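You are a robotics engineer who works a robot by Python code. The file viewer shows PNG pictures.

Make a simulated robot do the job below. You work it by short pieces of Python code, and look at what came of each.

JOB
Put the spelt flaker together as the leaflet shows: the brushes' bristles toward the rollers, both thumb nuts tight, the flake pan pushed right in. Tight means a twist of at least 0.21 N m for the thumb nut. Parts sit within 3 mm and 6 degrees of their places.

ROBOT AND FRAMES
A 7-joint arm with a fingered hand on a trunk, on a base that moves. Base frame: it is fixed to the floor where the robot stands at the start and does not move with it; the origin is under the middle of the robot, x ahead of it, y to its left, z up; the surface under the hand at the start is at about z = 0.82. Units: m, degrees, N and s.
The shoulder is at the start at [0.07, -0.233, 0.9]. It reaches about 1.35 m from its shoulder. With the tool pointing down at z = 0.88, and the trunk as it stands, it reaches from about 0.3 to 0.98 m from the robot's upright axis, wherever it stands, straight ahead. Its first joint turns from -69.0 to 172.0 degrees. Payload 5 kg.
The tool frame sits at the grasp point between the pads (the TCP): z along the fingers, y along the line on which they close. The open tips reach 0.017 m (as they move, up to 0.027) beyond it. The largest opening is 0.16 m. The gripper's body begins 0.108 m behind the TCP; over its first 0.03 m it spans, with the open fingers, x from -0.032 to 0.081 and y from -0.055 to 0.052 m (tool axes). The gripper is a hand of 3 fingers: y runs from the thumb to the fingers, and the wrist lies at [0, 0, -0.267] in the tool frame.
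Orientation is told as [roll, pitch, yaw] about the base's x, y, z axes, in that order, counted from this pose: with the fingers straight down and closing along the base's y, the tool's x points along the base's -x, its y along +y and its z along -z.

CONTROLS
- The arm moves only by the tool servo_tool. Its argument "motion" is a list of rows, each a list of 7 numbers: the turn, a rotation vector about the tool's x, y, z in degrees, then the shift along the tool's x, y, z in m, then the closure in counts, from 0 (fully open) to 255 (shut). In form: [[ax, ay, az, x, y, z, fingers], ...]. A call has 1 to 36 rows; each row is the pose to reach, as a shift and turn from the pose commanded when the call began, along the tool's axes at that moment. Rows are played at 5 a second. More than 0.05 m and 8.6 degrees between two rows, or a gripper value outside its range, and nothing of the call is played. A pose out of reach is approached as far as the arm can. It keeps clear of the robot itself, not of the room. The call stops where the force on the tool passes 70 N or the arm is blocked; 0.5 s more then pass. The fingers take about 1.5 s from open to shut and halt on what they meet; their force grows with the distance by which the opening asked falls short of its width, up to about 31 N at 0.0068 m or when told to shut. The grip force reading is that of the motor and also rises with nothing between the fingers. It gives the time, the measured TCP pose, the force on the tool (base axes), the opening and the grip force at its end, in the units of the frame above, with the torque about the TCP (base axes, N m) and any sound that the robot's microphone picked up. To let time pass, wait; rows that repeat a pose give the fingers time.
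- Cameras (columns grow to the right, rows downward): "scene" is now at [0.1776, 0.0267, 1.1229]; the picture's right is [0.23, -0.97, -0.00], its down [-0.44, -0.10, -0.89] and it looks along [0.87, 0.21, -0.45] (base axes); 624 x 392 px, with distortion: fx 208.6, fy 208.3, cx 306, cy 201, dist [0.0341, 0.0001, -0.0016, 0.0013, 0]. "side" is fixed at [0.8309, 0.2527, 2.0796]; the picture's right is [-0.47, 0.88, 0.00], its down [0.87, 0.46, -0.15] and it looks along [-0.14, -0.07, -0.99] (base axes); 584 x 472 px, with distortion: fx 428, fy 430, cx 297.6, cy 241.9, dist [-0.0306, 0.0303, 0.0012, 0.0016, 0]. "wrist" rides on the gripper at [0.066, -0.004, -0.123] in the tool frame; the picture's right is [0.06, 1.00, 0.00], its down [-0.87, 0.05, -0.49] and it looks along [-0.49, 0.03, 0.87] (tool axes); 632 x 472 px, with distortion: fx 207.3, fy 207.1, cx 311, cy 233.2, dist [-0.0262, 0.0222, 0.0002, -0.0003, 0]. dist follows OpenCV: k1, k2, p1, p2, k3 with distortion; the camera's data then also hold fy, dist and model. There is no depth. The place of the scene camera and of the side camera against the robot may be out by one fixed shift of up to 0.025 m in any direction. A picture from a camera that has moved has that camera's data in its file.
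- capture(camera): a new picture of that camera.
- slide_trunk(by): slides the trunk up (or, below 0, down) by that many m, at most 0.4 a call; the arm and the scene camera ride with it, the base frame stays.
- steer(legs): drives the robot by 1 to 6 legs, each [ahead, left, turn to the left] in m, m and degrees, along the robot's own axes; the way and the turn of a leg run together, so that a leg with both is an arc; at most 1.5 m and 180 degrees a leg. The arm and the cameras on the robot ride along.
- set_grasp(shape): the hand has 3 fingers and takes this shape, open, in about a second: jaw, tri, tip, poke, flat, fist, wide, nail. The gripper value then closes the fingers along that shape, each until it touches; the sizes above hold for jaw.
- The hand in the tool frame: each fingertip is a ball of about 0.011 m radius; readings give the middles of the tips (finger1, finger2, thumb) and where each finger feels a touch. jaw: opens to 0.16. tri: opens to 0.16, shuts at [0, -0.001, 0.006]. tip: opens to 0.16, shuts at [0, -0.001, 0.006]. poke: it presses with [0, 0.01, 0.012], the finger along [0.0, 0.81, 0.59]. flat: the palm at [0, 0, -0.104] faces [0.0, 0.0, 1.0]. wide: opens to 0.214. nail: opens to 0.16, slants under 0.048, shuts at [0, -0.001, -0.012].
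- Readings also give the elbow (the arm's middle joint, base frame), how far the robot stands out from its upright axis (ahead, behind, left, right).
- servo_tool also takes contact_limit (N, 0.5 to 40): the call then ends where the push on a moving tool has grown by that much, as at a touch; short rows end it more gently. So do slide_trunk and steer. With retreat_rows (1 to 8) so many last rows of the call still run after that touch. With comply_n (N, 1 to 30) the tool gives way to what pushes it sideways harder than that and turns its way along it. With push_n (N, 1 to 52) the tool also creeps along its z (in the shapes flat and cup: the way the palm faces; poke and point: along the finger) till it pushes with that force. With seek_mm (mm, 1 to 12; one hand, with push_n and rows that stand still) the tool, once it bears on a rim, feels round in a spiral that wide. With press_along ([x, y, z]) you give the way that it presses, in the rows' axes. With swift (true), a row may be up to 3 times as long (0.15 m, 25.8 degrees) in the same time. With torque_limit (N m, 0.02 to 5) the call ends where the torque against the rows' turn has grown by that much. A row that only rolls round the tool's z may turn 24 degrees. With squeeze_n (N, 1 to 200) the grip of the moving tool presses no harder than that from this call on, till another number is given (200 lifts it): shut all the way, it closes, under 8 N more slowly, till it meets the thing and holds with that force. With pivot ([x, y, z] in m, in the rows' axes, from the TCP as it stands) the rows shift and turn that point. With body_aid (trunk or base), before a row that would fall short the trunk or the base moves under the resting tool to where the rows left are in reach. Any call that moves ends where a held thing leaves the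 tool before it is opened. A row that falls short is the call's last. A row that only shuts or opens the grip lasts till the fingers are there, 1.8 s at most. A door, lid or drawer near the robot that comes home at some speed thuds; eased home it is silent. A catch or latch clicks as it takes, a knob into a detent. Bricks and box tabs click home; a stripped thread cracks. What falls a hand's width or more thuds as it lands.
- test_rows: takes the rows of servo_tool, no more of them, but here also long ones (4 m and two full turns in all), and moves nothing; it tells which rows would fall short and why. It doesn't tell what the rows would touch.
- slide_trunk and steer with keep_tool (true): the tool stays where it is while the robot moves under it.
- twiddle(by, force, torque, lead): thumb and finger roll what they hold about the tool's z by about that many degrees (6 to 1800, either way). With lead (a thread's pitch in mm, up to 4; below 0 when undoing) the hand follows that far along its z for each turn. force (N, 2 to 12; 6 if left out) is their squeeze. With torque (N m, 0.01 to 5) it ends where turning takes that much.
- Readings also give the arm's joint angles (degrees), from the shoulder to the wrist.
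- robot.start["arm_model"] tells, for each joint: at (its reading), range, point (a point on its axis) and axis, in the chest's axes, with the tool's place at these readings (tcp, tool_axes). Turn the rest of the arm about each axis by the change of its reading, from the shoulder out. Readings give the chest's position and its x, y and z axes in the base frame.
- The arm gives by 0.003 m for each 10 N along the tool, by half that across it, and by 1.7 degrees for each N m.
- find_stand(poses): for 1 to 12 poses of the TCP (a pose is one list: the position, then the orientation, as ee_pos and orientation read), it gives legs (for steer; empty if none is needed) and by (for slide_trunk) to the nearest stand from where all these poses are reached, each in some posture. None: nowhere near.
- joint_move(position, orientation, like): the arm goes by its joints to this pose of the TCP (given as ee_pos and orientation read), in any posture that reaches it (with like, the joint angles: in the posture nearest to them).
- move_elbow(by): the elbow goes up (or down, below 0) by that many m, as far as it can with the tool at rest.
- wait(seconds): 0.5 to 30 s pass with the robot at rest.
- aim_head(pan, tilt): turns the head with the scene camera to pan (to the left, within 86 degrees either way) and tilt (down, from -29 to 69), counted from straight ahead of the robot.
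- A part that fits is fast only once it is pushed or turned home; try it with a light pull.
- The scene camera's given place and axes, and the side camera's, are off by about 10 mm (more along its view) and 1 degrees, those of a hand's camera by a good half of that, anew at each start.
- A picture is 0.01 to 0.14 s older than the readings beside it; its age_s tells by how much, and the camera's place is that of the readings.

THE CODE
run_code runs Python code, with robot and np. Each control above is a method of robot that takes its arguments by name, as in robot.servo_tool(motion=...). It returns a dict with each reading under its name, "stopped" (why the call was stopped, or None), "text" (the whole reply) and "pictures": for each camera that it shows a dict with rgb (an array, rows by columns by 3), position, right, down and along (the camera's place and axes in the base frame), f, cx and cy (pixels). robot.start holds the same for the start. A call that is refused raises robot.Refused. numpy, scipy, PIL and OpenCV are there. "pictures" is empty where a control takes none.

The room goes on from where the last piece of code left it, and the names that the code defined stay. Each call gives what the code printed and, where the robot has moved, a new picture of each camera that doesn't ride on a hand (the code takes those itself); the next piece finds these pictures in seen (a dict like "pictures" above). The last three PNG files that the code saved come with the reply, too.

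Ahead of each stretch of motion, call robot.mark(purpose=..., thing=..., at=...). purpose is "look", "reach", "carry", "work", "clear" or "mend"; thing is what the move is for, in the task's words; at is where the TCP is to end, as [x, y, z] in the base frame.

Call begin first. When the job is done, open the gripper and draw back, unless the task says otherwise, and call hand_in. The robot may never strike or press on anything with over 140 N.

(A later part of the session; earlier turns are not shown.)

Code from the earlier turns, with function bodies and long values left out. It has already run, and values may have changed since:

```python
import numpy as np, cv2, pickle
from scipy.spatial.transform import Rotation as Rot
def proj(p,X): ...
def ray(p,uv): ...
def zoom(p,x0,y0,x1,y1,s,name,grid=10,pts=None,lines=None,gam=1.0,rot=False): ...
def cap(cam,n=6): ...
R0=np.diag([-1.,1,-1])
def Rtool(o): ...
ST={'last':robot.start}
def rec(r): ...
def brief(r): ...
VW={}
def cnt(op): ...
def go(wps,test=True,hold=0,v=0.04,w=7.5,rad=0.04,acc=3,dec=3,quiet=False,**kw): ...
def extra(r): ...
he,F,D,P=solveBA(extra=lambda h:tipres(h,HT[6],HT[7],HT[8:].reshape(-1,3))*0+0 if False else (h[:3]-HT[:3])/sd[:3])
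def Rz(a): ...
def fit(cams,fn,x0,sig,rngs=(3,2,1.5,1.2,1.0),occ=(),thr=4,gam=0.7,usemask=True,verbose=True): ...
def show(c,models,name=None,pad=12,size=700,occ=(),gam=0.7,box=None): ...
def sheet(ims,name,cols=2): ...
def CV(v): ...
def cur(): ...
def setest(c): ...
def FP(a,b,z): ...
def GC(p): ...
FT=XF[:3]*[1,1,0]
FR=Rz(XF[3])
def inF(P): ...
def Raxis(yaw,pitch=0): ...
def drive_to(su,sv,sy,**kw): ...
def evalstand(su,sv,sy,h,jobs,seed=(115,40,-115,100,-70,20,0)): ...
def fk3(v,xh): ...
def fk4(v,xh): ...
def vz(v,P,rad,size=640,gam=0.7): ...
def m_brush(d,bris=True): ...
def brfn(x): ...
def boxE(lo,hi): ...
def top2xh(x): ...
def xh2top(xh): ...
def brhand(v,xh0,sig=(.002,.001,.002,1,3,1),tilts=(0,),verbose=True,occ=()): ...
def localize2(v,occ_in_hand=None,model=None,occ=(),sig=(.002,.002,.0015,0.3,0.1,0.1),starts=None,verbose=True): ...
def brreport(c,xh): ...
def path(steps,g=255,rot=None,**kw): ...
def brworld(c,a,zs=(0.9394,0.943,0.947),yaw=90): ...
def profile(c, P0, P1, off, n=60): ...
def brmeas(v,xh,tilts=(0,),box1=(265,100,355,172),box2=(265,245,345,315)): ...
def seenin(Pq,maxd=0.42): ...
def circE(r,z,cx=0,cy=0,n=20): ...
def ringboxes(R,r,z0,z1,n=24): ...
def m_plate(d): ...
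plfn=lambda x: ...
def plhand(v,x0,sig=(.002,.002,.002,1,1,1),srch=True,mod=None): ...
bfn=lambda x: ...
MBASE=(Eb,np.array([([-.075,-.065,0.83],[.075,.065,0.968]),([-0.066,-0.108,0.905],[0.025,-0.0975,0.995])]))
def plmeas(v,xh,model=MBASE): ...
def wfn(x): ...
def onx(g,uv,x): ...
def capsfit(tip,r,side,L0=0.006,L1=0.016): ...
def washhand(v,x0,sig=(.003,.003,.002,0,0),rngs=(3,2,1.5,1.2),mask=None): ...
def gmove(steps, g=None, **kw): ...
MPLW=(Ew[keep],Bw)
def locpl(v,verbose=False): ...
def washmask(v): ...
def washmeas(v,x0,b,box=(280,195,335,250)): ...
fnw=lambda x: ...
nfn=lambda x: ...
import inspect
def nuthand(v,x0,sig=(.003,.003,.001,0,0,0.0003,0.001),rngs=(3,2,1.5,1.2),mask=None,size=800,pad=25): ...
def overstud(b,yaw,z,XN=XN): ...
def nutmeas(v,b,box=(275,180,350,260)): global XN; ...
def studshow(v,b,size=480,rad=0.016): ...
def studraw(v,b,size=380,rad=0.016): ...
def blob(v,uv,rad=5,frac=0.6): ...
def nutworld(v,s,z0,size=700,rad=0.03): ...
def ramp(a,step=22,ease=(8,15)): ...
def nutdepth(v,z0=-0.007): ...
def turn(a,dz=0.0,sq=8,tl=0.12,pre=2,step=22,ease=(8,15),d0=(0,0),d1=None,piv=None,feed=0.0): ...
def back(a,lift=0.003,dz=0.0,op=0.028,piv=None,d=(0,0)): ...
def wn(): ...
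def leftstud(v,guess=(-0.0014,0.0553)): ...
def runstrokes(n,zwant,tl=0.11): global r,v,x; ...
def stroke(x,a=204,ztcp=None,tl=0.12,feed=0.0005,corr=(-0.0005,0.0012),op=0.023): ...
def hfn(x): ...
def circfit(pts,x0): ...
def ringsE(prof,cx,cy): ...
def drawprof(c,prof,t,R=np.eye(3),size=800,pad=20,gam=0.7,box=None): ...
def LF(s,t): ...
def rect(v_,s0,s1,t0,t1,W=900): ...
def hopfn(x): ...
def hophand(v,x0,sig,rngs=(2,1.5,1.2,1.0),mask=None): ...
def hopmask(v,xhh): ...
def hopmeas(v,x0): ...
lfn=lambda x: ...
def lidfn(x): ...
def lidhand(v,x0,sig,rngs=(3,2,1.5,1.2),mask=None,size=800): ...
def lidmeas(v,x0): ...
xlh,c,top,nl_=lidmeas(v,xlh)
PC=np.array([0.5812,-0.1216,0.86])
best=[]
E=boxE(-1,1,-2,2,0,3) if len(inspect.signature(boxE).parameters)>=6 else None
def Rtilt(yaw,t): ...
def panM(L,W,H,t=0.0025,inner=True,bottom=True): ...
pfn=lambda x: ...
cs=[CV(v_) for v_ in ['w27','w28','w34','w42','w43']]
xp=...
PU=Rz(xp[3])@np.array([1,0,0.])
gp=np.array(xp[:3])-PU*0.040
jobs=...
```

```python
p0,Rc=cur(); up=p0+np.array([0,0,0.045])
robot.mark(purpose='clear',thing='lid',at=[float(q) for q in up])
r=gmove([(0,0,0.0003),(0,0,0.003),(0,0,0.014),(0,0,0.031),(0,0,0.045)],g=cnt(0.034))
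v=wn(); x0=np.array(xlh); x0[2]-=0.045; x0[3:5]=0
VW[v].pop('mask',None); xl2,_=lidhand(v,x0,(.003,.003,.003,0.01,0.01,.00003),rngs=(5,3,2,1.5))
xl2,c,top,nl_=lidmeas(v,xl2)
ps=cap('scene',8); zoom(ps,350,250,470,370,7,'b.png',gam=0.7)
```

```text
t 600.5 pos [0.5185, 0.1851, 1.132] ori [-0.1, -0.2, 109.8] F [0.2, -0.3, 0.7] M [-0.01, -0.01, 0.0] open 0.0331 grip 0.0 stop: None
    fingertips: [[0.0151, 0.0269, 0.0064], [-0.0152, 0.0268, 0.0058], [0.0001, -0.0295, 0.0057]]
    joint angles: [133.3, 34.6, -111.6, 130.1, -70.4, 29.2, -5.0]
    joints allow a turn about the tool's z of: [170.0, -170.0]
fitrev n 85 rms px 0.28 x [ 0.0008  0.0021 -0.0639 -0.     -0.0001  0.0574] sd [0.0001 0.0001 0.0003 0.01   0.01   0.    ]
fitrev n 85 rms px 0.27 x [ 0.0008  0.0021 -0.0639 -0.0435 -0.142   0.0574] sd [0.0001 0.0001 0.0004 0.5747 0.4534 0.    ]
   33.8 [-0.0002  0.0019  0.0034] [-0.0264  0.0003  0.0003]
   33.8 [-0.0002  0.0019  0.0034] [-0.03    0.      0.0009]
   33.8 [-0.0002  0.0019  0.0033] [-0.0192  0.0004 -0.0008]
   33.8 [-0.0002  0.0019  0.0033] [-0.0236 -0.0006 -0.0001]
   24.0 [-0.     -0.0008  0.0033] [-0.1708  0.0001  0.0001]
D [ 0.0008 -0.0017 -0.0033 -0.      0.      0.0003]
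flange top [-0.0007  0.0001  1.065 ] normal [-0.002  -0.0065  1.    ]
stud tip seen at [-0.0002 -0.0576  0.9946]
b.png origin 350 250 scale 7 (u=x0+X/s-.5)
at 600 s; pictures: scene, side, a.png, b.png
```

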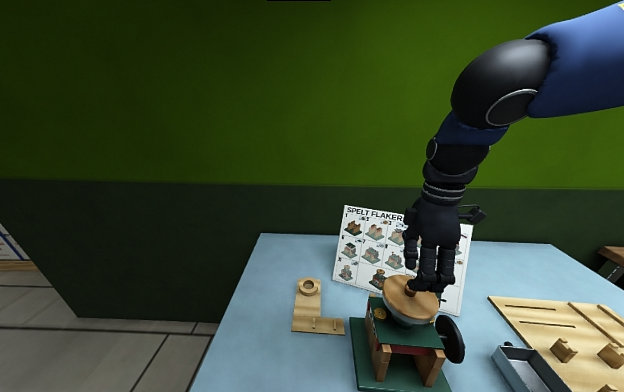

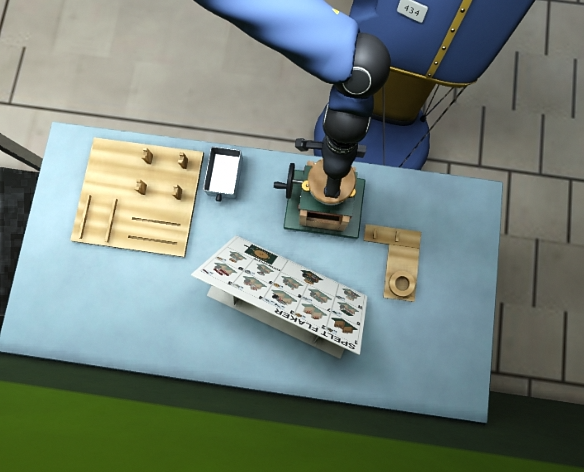

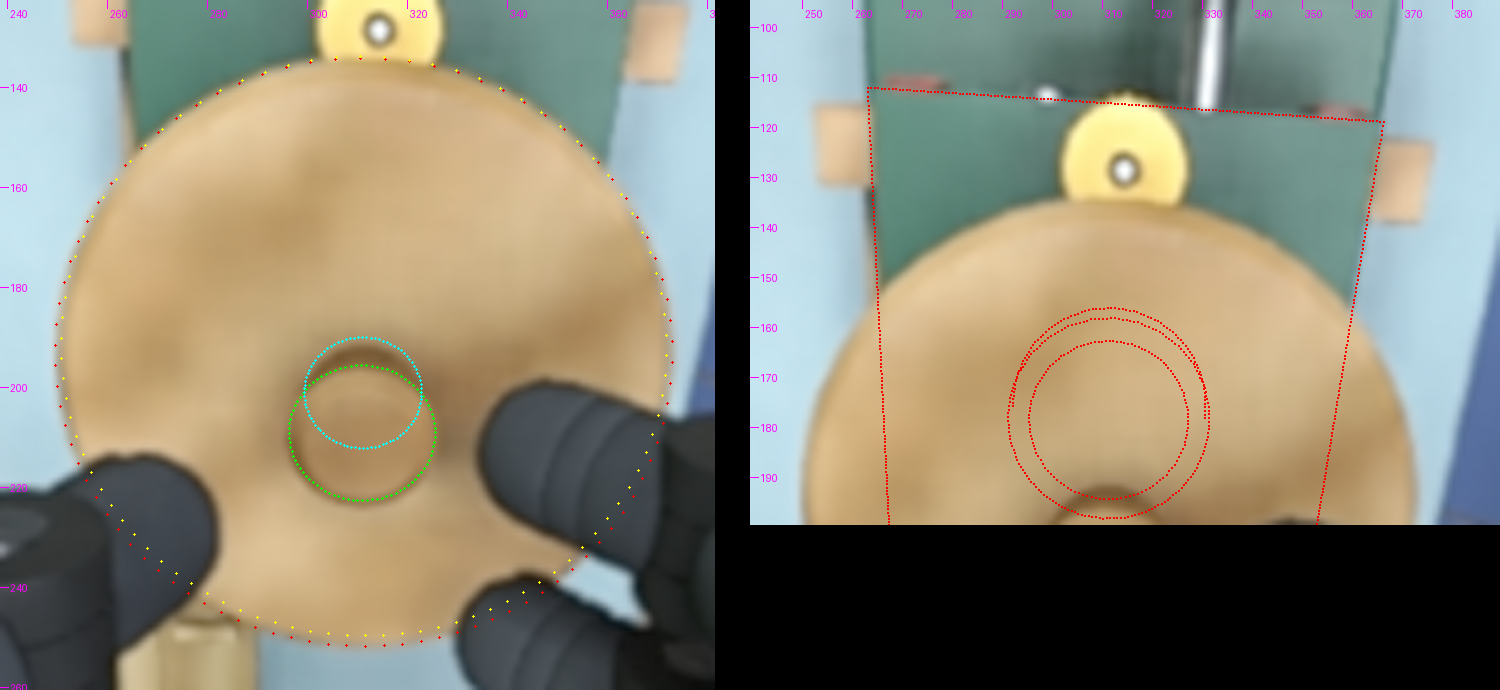

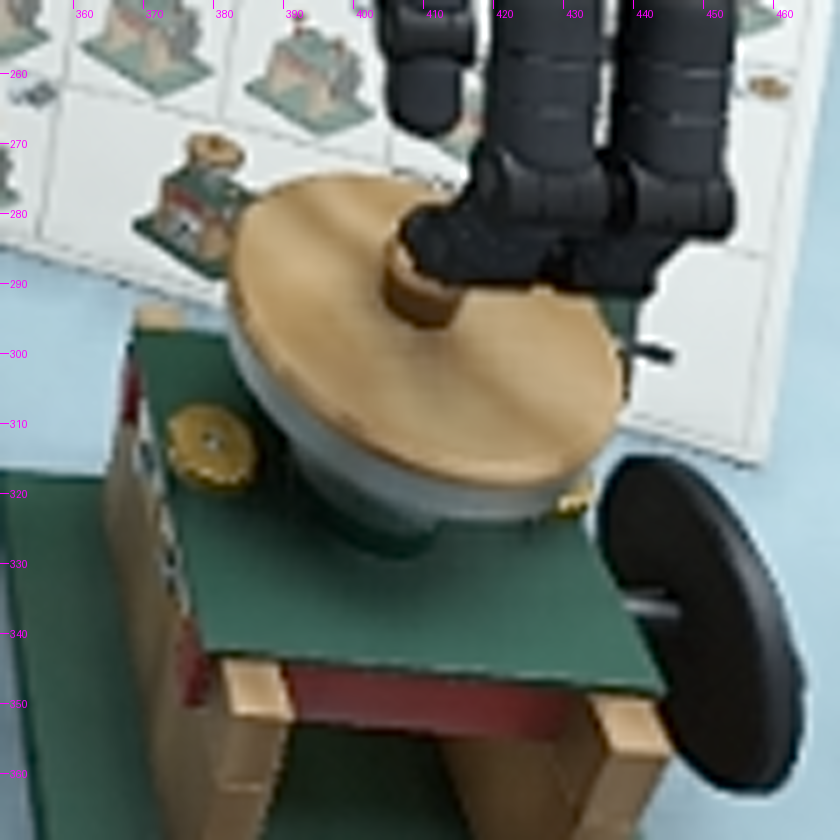

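```python
PU=Rz(xp[3])@np.array([1,0,0.]); gp=np.array(xp[:3])-PU*0.0425
robot.mark(purpose='reach',thing='flake pan',at=[float(gp[0]),float(gp[1]),0.862])
ST['est']=None
r=drive_to(-0.22,0.19,11.3)
if r['stopped'] is None:
    hov=np.r_[gp[:2],0.925]
    r=go([([0.40,-0.06,1.07],140,cnt(0.07)),([0.57,-0.12,0.98],190,cnt(0.115)),(hov+[0,0,0.02],xp[3],cnt(0.118)),(hov,xp[3],cnt(0.118))],v=0.042,rad=0.05)
    if r is not None:
        extra(r); v=wn(); c=CV(v)
        sheet([show(c,[pfn(xp)],size=900,pad=30),zoom(VW[v],0,0,632,472,1,None,grid=50,gam=0.7)],'a.png',2)
```

```text
t 602.6 pos [0.2974, 0.0912, 1.1328] ori [-0.2, -0.2, 109.8] F [0.6, 0.0, 0.8] M [-0.01, 0.03, 0.01] open 0.0335 grip 0.0 stop: None
    fingertips: [[0.0151, 0.0269, 0.0064], [-0.0152, 0.0268, 0.0058], [0.0001, -0.0295, 0.0057]]
    joint angles: [133.3, 34.6, -111.6, 130.2, -70.4, 29.2, -4.9]
[-0.2732, 0.101, 10.9]
t 606.9 pos [0.6206, -0.1103, 0.9255] ori [0.2, -0.1, -160.2] F [-1.0, 0.2, 0.1] M [0.02, 0.01, -0.01] open 0.1163 grip 0.1 stop: None
    fingertips: [[0.0149, 0.0689, 0.0072], [-0.0148, 0.0693, 0.0071], [-0.0008, -0.0703, 0.0049]]
    joint angles: [115.0, 41.0, -129.5, 91.3, -67.2, 17.6, -141.5]
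    joints allow a turn about the tool's z of: [320.0, -30.0]
    fingertips: [[0.0149, 0.0689, 0.0072], [-0.0148, 0.0693, 0.0071], [-0.0008, -0.0703, 0.0049]]
    joint angles: [115.0, 41.0, -129.5, 91.3, -67.2, 17.6, -141.5]
    joints allow a turn about the tool's z of: [320.0, -30.0]
None origin 0 0 scale 1 (u=x0+X/s-.5)
at 607 s; pictures: scene, side, a.png
```

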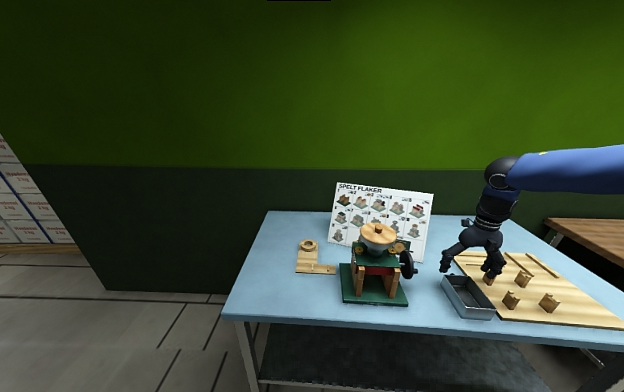

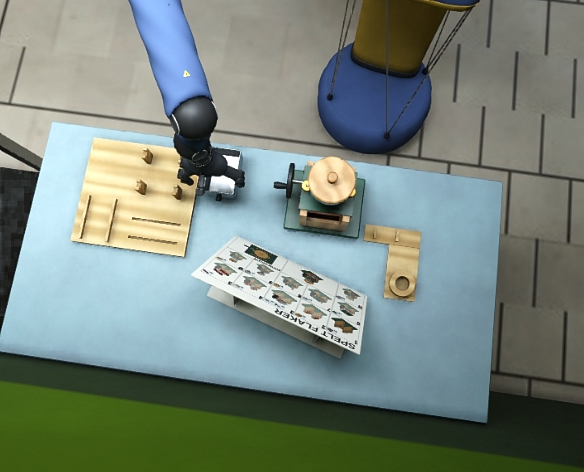

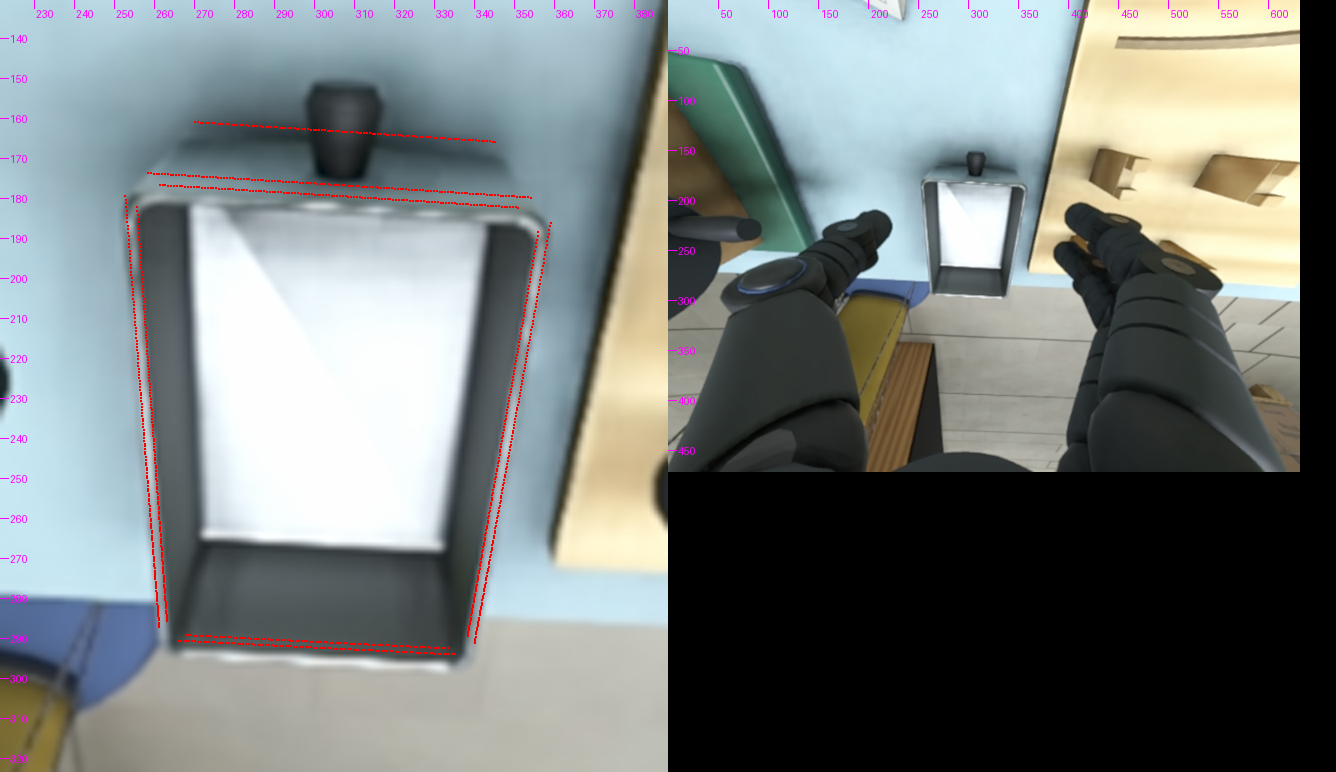

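```python
def panhfn(x):
    R=Rot.from_rotvec(np.radians([x[4],x[5],0])).as_matrix()@Rz(x[3]); return (*panM(x[6],x[7],0.054,x[8],bottom=False),np.array(x[:3]),R)
def panhand(v,x0,sig,rngs=(2,1.5,1.2,1.0),size=800):
    g=GC(VW[v]); g['mask']=washmask(v); x=fit([g],panhfn,x0,sig,rngs=rngs); return x,show(g,[panhfn(x)],size=size,pad=25)
c=CV(v); G=c['tR']@R0.T; x0=G.T@(np.array(xp[:3])-c['tp']); print(x0)
xph,im=panhand(v,[x0[0]+0.0045,x0[1]-0.0005,x0[2],0,0,0,0.134,0.089,0.0025],(.002,.002,.0003,1,0.01,0.01,.002,.002,.0005)); im.save('a.png')
```

```text
[ 0.0403 -0.0031 -0.0509]
fit n 463 rms px 0.30 x [ 0.0451 -0.0033 -0.051   0.0863  0.0003  0.0024  0.1285  0.0846  0.    ] sd [0.0002 0.     0.0003 0.0528 0.01   0.0104 0.0003 0.0002 0.0001]
at 607 s; pictures: a.png
```

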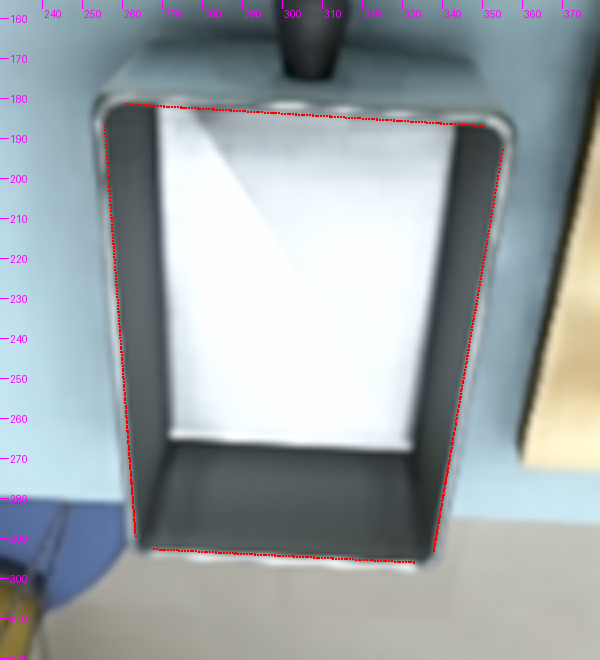

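```python
def panhfn(x):
    R=Rot.from_rotvec(np.radians([x[4],x[5],0])).as_matrix()@Rz(x[3]); E,B=panM(x[6],x[7],0.054,1e-5,inner=False,bottom=False); return (E,B[-1:],np.array(x[:3]),R)
dx,dy=0.0034,-0.0035
r=gmove([(dx*f,dy*f,z) for f,z in [(0.4,-0.007),(0.9,-0.020),(1,-0.035),(1,-0.049),(1,-0.057),(1,-0.0595)]],g=cnt(0.112),contact_limit=3)
v=wn(); xph,im=panhand(v,[0.0417,0.0002,0.0085,0,0,0,0.1285,0.0846],(.002,.002,.002,1,0.01,0.01,.0003,.00003),rngs=(4,3,2,1.5,1.0)); sheet([im,zoom(VW[v],0,0,632,472,1,None,grid=50,gam=0.7)],'a.png',2)
```

```text
t 609.8 pos [0.6157, -0.1071, 0.864] ori [0.1, 0.0, -160.3] F [0.2, 0.6, 0.2] M [-0.01, 0.0, 0.01] open 0.1104 grip 0.1 stop: None
    fingertips: [[0.0152, 0.066, 0.0074], [-0.0155, 0.0666, 0.0057], [0.0005, -0.0683, 0.0052]]
    joint angles: [108.3, 41.9, -125.8, 90.6, -66.7, 12.8, -141.8]
    joints allow a turn about the tool's z of: [320.0, -30.0]
fit n 305 rms px 0.26 x [0.0416 0.0017 0.0102 0.1554 0.     0.0037 0.1287 0.0846] sd [0.0001 0.     0.0001 0.0512 0.01   0.011  0.0001 0.    ]
None origin 0 0 scale 1 (u=x0+X/s-.5)
at 610 s; pictures: scene, side, a.png
```

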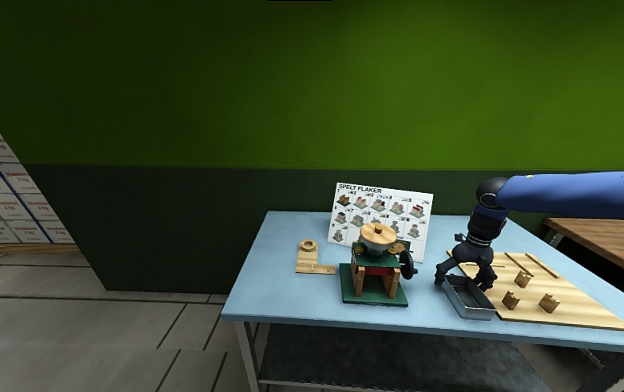

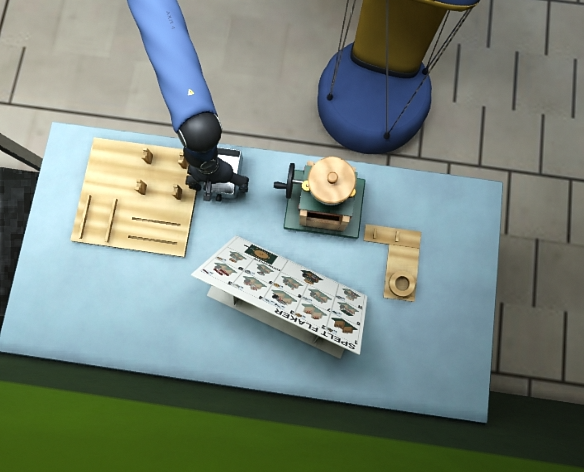

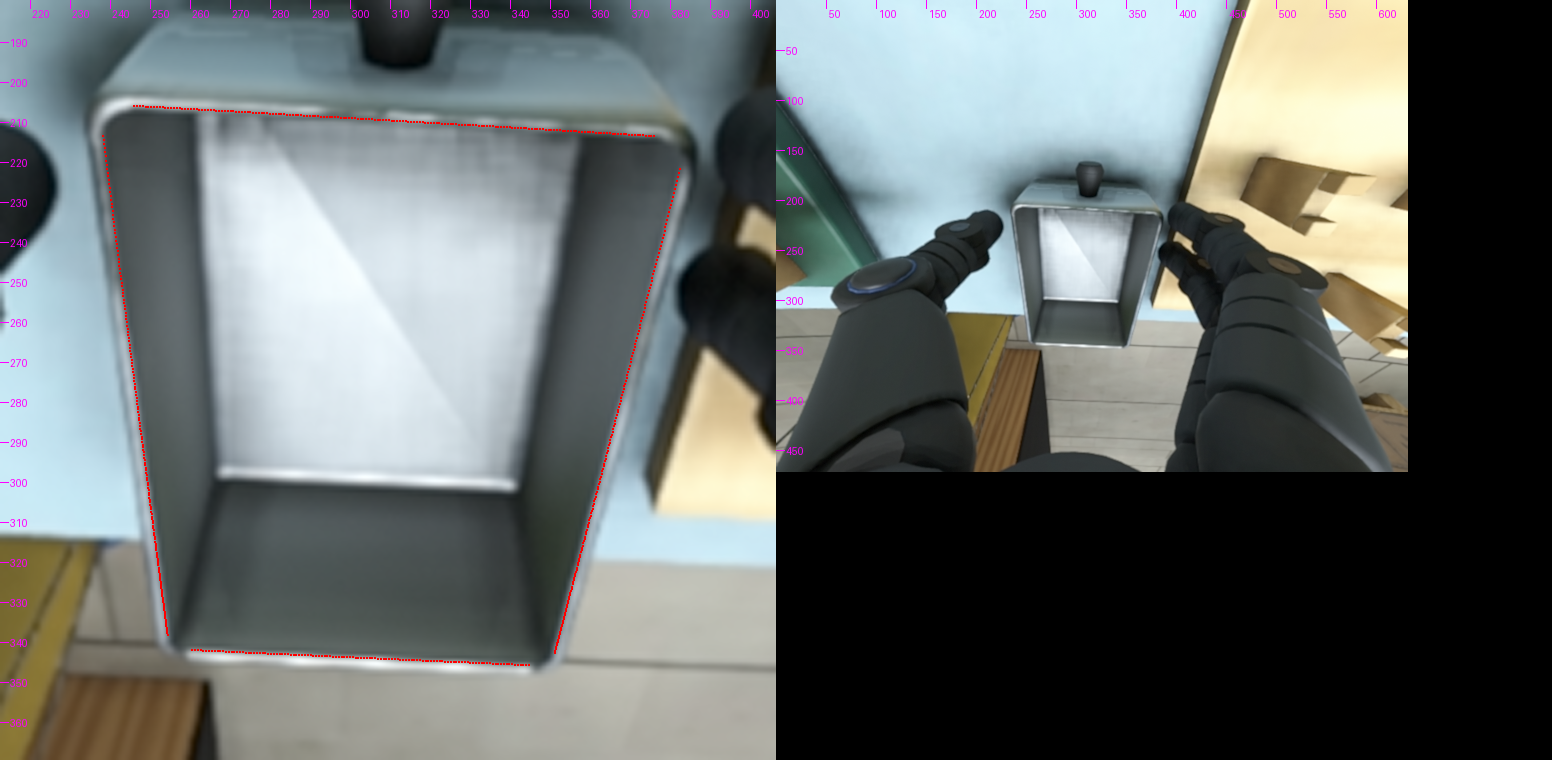

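```python
rows=[[0,0,0,0,0.0013,0,255]]*5
r=rec(robot.servo_tool(motion=[[float(q) for q in w_] for w_ in rows],squeeze_n=24)); ST['g']=255; brief(r); extra(r)
v=wn(); xph,im=panhand(v,[0.0416,0.0002,0.0102,0,0,0,0.1287,0.0846],(.002,.002,.002,1,1,1,.00003,.00003),rngs=(4,3,2,1.5,1.0)); im.save('a.png')
```

```text
t 611.3 pos [0.6163, -0.107, 0.8648] ori [0.1, 0.0, -160.3] F [-0.2, -0.7, -0.4] M [0.02, -0.03, 0.01] open 0.0867 grip 23.9 stop: None
    mean force: [0.13, 0.39, 0.2]
    fingertips: [[0.0144, 0.0509, 0.0062], [-0.0157, 0.0537, 0.0055], [0.0006, -0.0573, 0.0052]]
    touch: [[0.0149, 0.0436, 0.0067], [-0.015, 0.0432, 0.006], [0.0003, -0.047, 0.0049]]
    joint angles: [108.3, 42.0, -125.8, 90.6, -66.7, 12.8, -141.9]
    joints allow a turn about the tool's z of: [320.0, -30.0]
fit n 278 rms px 0.28 x [ 0.0417 -0.0008  0.0099  0.6841 -0.0171  0.0368  0.1287  0.0846] sd [0.0001 0.0001 0.0001 0.0666 0.1614 0.0698 0.     0.    ]
at 611 s; pictures: scene, side, a.png
```

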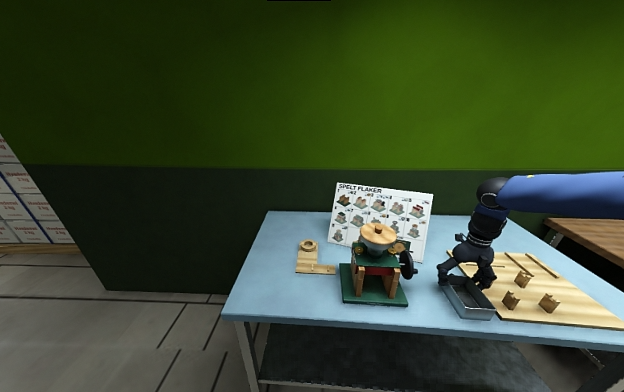

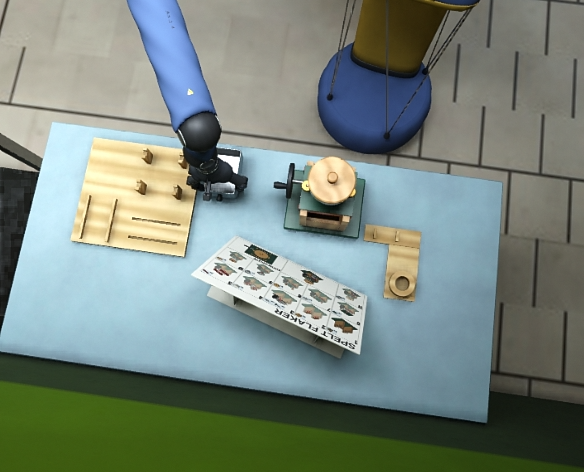

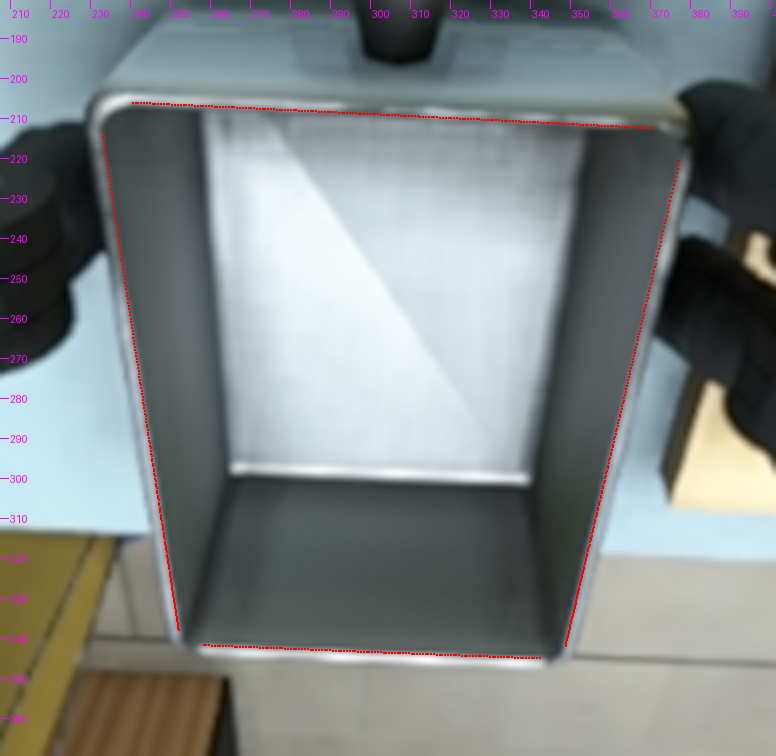

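```python
robot.mark(purpose='carry',thing='flake pan',at=[float(q) for q in FP(-0.11,0,0.886)])
r=gmove([(0,0,0.003),(0,0,0.011),(0,0,0.022),(0,0,0.030)])
v=wn(); xph,im=panhand(v,xph,(.002,.002,.002,1,2,2,.00003,.00003),rngs=(5,3,2,1.5,1.0)); im.save('a.png')
```

```text
t 612.5 pos [0.6157, -0.108, 0.8953] ori [0.0, 0.2, -160.4] F [-0.2, -0.3, -2.1] M [0.03, -0.08, -0.01] open 0.0831 grip 23.7 stop: None
    fingertips: [[0.0154, 0.0515, 0.0056], [-0.015, 0.0519, 0.0055], [0.0008, -0.0556, 0.0053]]
    touch: [[0.0146, 0.0429, 0.0062], [-0.0148, 0.0433, 0.0059], [-0.0001, -0.0469, 0.0059]]
    joint angles: [110.3, 42.4, -125.2, 91.3, -68.6, 13.9, -142.0]
    joints allow a turn about the tool's z of: [320.0, -30.0]
fit n 273 rms px 0.24 x [ 0.042  -0.0009  0.0091  0.6315 -0.2384  1.4375  0.1287  0.0846] sd [0.0001 0.0001 0.0001 0.0678 0.162  0.0686 0.     0.    ]
at 613 s; pictures: scene, side, a.png
```

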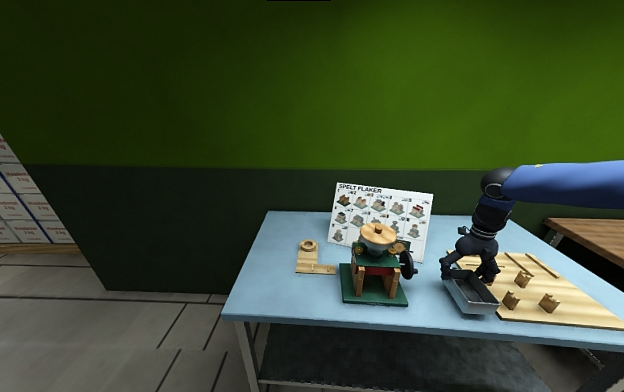

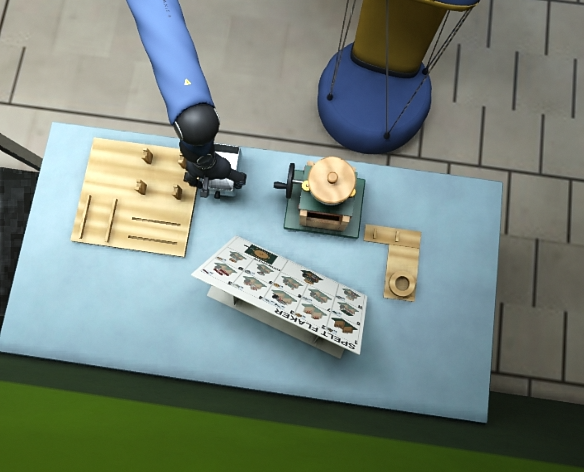

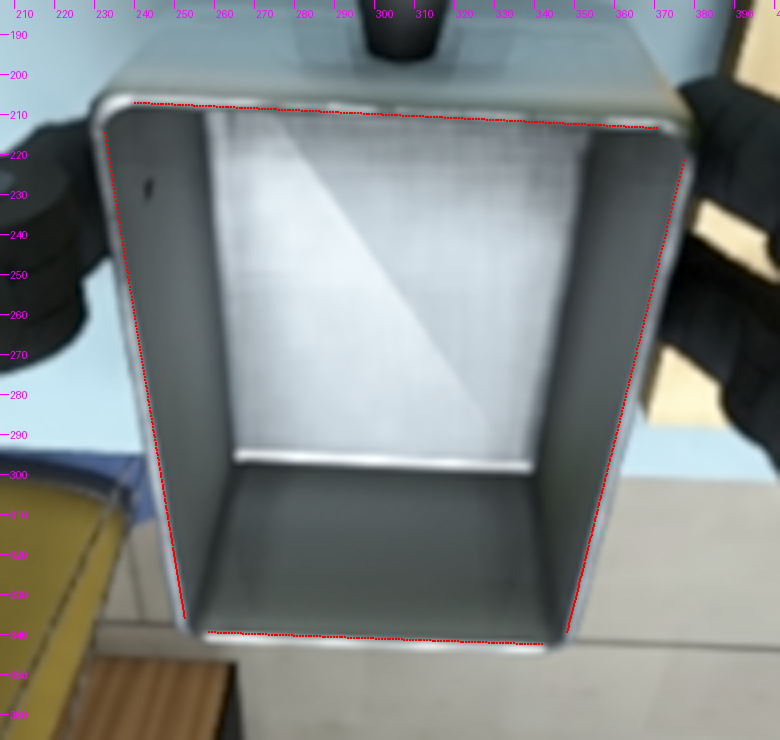

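```python
v=wn(); xph2,im=panhand(v,xph,(.002,.002,.002,1,2,2,.00003,.00003),rngs=(2,1.5,1.0))
Rf=Rtool([0,-1.8,19.4])
r=go([(FP(-0.05,-0.305,0.915),190),(FP(-0.14,-0.29,0.92),155),(FP(-0.215,-0.21,0.918),105),(FP(-0.228,-0.08,0.908),48),(FP(-0.222,0.0,0.899),Rf),(FP(-0.208,0.0,0.898),Rf)],v=0.034,w=7,rad=0.04,acc=4,dec=4,squeeze_n=31)
if r is not None:
    extra(r); v=wn(); xph,im=panhand(v,xph,(.002,.002,.002,1,2,2,.00003,.00003),rngs=(6,4,3,2,1.5,1.0)); c=CV(v)
    sheet([im,zoom(VW[v],100,130,520,472,2,None,grid=20,gam=0.7)],'a.png',2)
```

```text
fit n 272 rms px 0.24 x [ 0.042  -0.0009  0.0091  0.6319 -0.2489  1.4534  0.1287  0.0846] sd [0.0001 0.0001 0.0001 0.0672 0.1616 0.0683 0.     0.    ]
t 619.0 pos [0.3221, 0.1122, 0.8985] ori [0.2, -1.5, 19.5] F [-0.4, 0.4, -2.1] M [-0.04, 0.1, 0.02] open 0.0823 grip 31.2 stop: None
    fingertips: [[0.0154, 0.0515, 0.0056], [-0.015, 0.0519, 0.0055], [0.0004, -0.0553, 0.0036]]
    touch: [[0.0162, 0.0432, 0.0062], [-0.0152, 0.0432, 0.0067], [-0.0003, -0.0467, 0.0046]]
    joint angles: [106.6, 32.3, -112.0, 127.8, -71.2, 1.5, 84.7]
    joints allow a turn about the tool's z of: [90.0, -260.0]
    fingertips: [[0.0154, 0.0515, 0.0056], [-0.015, 0.0519, 0.0055], [0.0004, -0.0553, 0.0036]]
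    touch: [[0.0162, 0.0432, 0.0062], [-0.0152, 0.0432, 0.0067], [-0.0003, -0.0467, 0.0046]]
    joint angles: [106.6, 32.3, -112.0, 127.8, -71.2, 1.5, 84.7]
    joints allow a turn about the tool's z of: [90.0, -260.0]
fit n 255 rms px 0.43 x [ 0.0402 -0.0006  0.0127  1.4247  0.4202  2.5491  0.1287  0.0845] sd [0.0001 0.0001 0.0002 0.0998 0.1817 0.1028 0.     0.    ]
None origin 100 130 scale 2 (u=x0+X/s-.5)
at 619 s; pictures: scene, side, a.png
```

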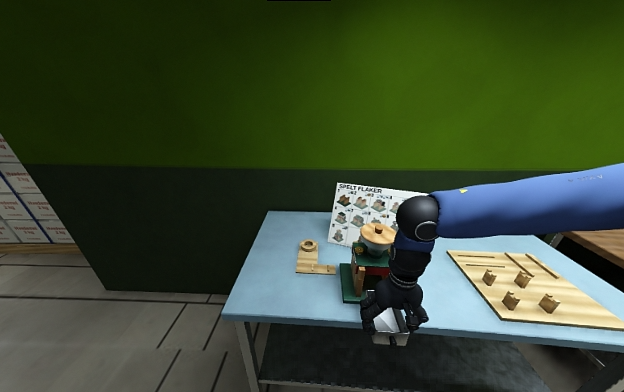

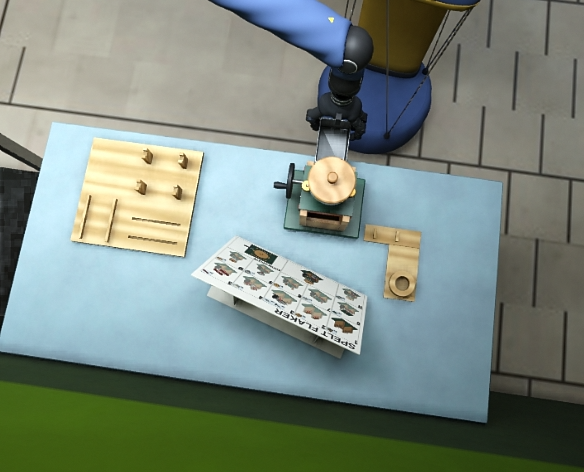

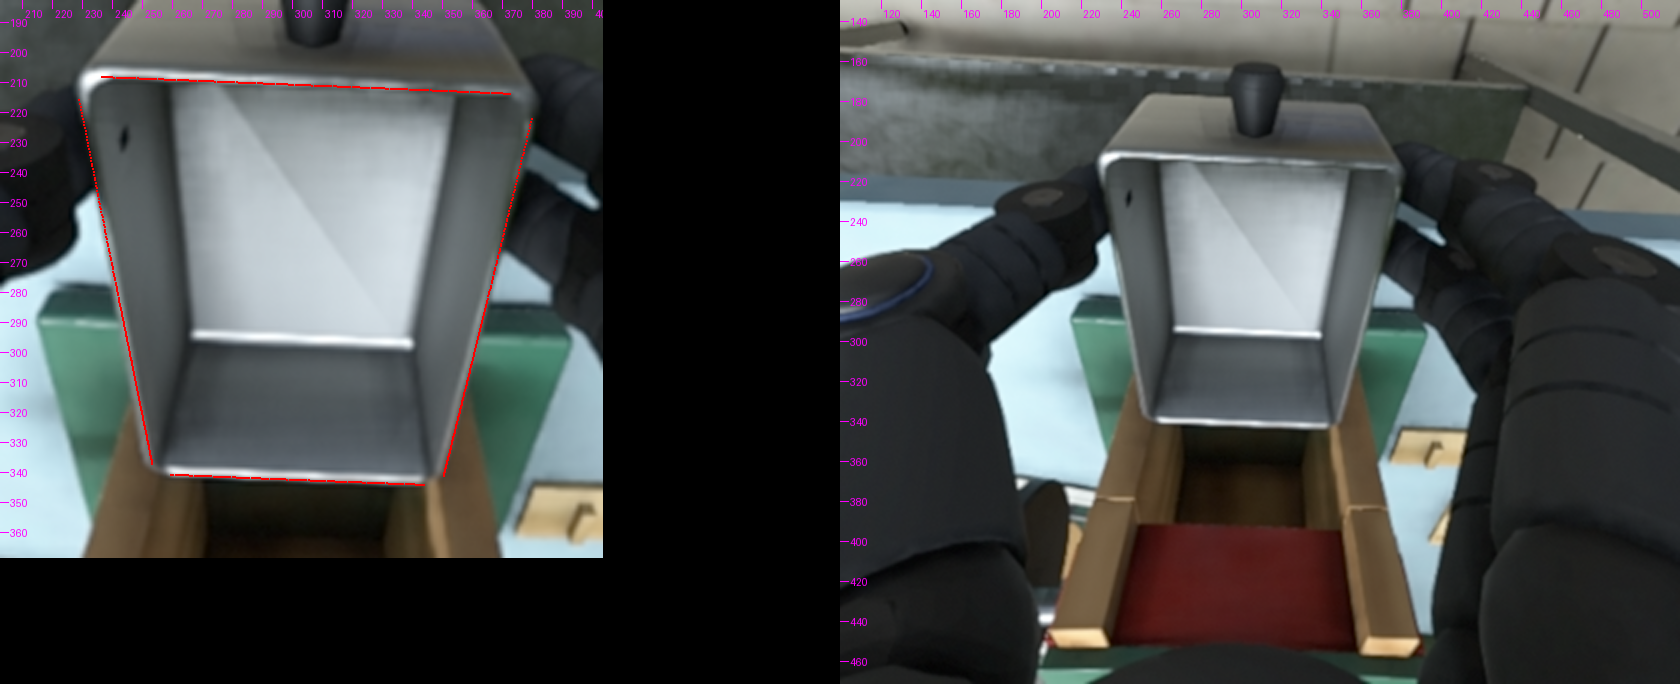

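```python
E=[]
for s in (-1,1):
    for b in (0.0473,0.0652): E.append([[-0.075,s*b,0.845],[-0.075,s*b,0.9684]])
    E.append([[-0.075,s*0.0473,0.9684],[-0.075,s*0.0652,0.9684]])
    E.append([[-0.088,s*0.11,0.8405],[0.085,s*0.11,0.8405]])
MFR=(np.array(E,float),np.array([[[-0.074,0.048,0.84],[0.075,0.0645,0.967]],[[-0.074,-0.0645,0.84],[0.075,-0.048,0.967]]]))
def panmask(v,x):
    g=GC(VW[v]); m=np.zeros(g['rgb'].shape[:2],np.uint8); R=Rot.from_rotvec(np.radians([x[4],x[5],0])).as_matrix()@Rz(x[3])
    P=np.array([[a,b,z] for a in (-0.069,0.069) for b in (-0.047,0.047) for z in (0.001,-0.055)])@R.T+x[:3]
    cv2.fillConvexPoly(m,cv2.convexHull(np.round(proj(g,P)).astype(np.int32)),1)
    rgb=VW[v]['rgb'].astype(int); dark=((rgb.max(2)<62)&(np.abs(rgb[...,0]-rgb[...,2])<9)&(np.abs(rgb[...,1]-rgb[...,2])<6)).astype(np.uint8)
    dark=cv2.dilate(cv2.morphologyEx(dark,cv2.MORPH_OPEN,np.ones((5,5),np.uint8)),np.ones((5,5),np.uint8))
    return (m>0)|(dark>0)
def panmeas(v,x0,rngs=(1.2,1.0,0.8)):
    VW[v].pop('mask',None)
    x,im=panhand(v,x0,(.001,.001,.001,0.5,1,1.5,.00003,.00003),rngs=rngs)
    VW[v]['mask']=panmask(v,x)
    c,_=localize2(v,model=MFR,sig=(.003,.003,.003,0.4,0.1,0.1),starts=[(0,0,0),(0.003,0,0),(-0.003,0,0),(0,0.003,0),(0,-0.003,0),(0,0,0.003),(0,0,-0.003),(-0.003,0,0.003)]); setest(c); print('D',D[v])
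    G=c['tR']@R0.T; R=G@Rot.from_rotvec(np.radians([x[4],x[5],0])).as_matrix()@Rz(x[3]); t=c['tp']+G@x[:3]
    for nm,q in [('far bottom',(0.0668,0,-0.054)),('near bottom',(-0.0668,0,-0.054)),('far rim',(0.0668,0,0))]: print(nm,inF(t+R@np.array(q)))
    Rl=FR.T@R; print('yaw %.2f pitch(nose down) %.2f roll %.2f'%(np.degrees(np.arctan2(Rl[1,0],Rl[0,0])),np.degrees(-np.arcsin(Rl[2,0])),np.degrees(np.arcsin(Rl[2,1]))),'tcp',inF(c['tp']))
    sheet([im,show(c,[(*MFR,FT,FR)],size=900,pad=20)],'a.png',2); return x,c,t,R
xph,c,tpn,Rpn=panmeas(v,[0.042,-0.0007,0.0088,0.9,-0.2,2.0,0.1287,0.0846])
```

```text
fit n 267 rms px 0.19 x [ 0.0419 -0.001   0.0089  0.6959 -0.4201  2.4925  0.1287  0.0846] sd [0.0001 0.0001 0.0001 0.0756 0.1619 0.0727 0.     0.    ]
   30.5 [-0.0001  0.001  -0.0013] [ 0.0347 -0.0793  0.0117]
   31.9 [-0.      0.0015  0.0044] [-0.1668 -0.3807  1.342 ]
   30.5 [-0.0001  0.001  -0.0013] [ 0.0346 -0.0794  0.0121]
   30.6 [-0.0001  0.0011 -0.0013] [ 0.0128 -0.0722  0.0039]
   16.1 [-0.0014 -0.0032  0.0005] [ 0.0111  0.978  -0.0207]
   29.9 [-0.0002  0.0033  0.0017] [-0.9142 -0.2522 -0.0367]
   30.5 [-0.0001  0.001  -0.0013] [ 0.0333 -0.0764  0.0038]
   29.9 [-0.0002  0.0033  0.0017] [-0.9158 -0.2525 -0.0351]
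D [ 0.0006 -0.0013 -0.0044  0.0066 -0.0234  0.0029]
far bottom [-0.0985 -0.0022  0.8522]
near bottom [-0.2321 -0.003   0.8512]
far rim [-0.0989 -0.0019  0.9062]
yaw 0.32 pitch(nose down) -0.41 roll -0.33 tcp [-0.2071 -0.001   0.8947]
at 619 s; pictures: a.png
```

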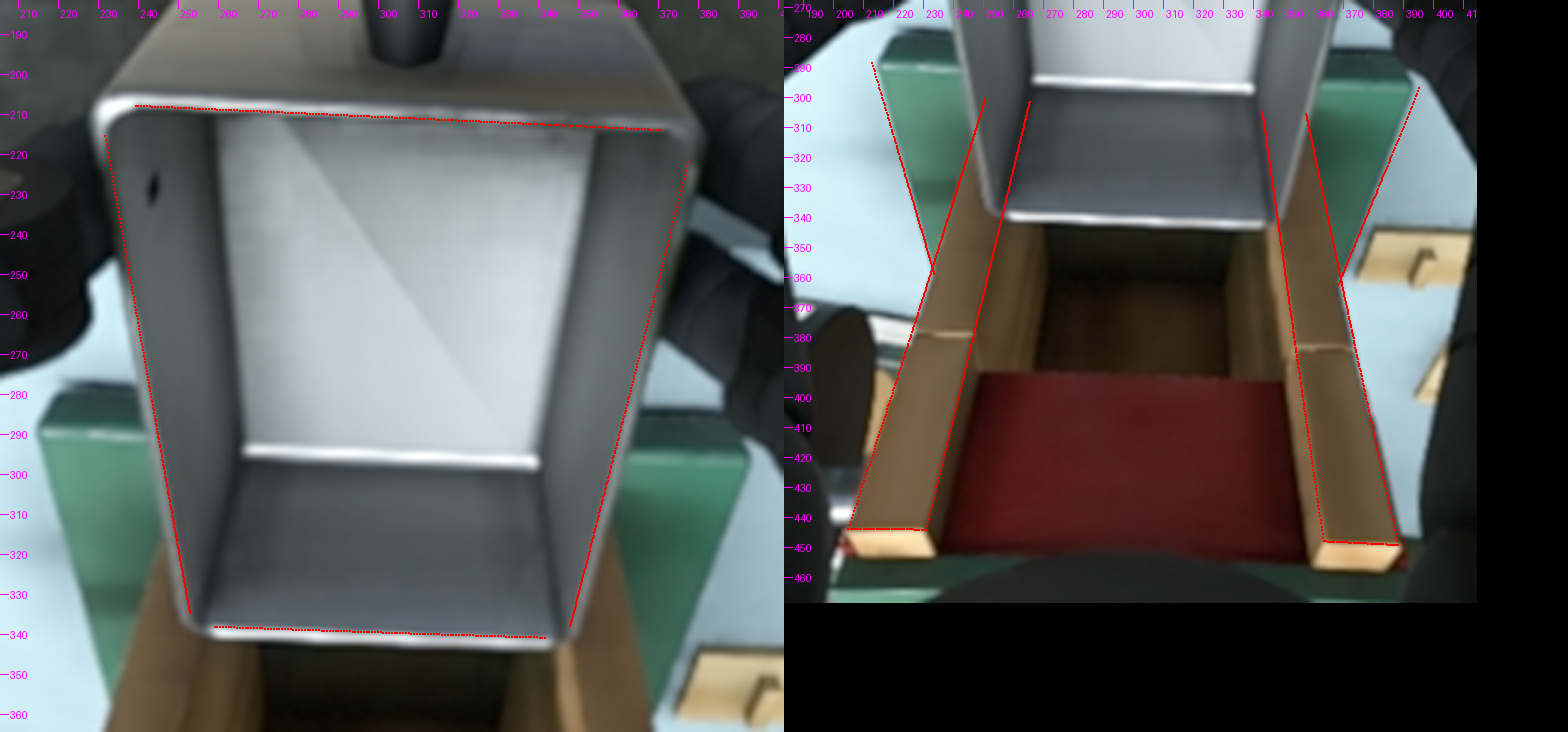

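```python
D.pop(v,None); c=CV(v); ST['est']=None
zoom(VW[v],195,270,405,465,7,'a.png',gam=0.6,grid=10)
def ona(c,uv,a):
    o=inF(c['position']); d=FR.T@np.ravel(ray(c,uv)); return o+d*(a-o[0])/d[0]
for nm,l,r_,a in [('post outer',(205.3,443.5),(388.5,448.8),-0.075),('post inner',(231.3,444.3),(363,448),-0.075),('step outer',(226,378.7),(373,384.3),-0.075),('step inner',(246.5,379),(353.5,383),-0.075),('base',(213.5,289),(393.3,295.5),-0.0904)]:
    p1,p2=ona(c,l,a),ona(c,r_,a); print(nm,np.round(p1,4),np.round(p2,4),'mid b %.4f'%((p1[1]+p2[1])/2))
G=c['tR']@R0.T; R=G@Rot.from_rotvec(np.radians([xph[4],xph[5],0])).as_matrix()@Rz(xph[3]); t=c['tp']+G@xph[:3]
for nm,q in [('far bottom',(0.0668,0,-0.054)),('near bottom',(-0.0668,0,-0.054)),('far rim',(0.0668,0,0))]: print(nm,inF(t+R@np.array(q)))
```

```text
a.png origin 195 270 scale 7 (u=x0+X/s-.5)
post outer [-0.075  -0.0637  0.9696] [-0.075   0.0658  0.9699] mid b 0.0011
post inner [-0.075  -0.0456  0.9699] [-0.075   0.0476  0.9701] mid b 0.0010
step outer [-0.075  -0.0641  0.9302] [-0.075   0.0649  0.9307] mid b 0.0004
step inner [-0.075  -0.0464  0.9299] [-0.075   0.0477  0.9302] mid b 0.0006
base [-0.0904 -0.1075  0.843 ] [-0.0904  0.1088  0.8411] mid b 0.0006
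far bottom [-0.0997 -0.001   0.854 ]
near bottom [-0.2333 -0.0014  0.8562]
far rim [-0.0988 -0.0008  0.908 ]
at 619 s; pictures: a.png
```

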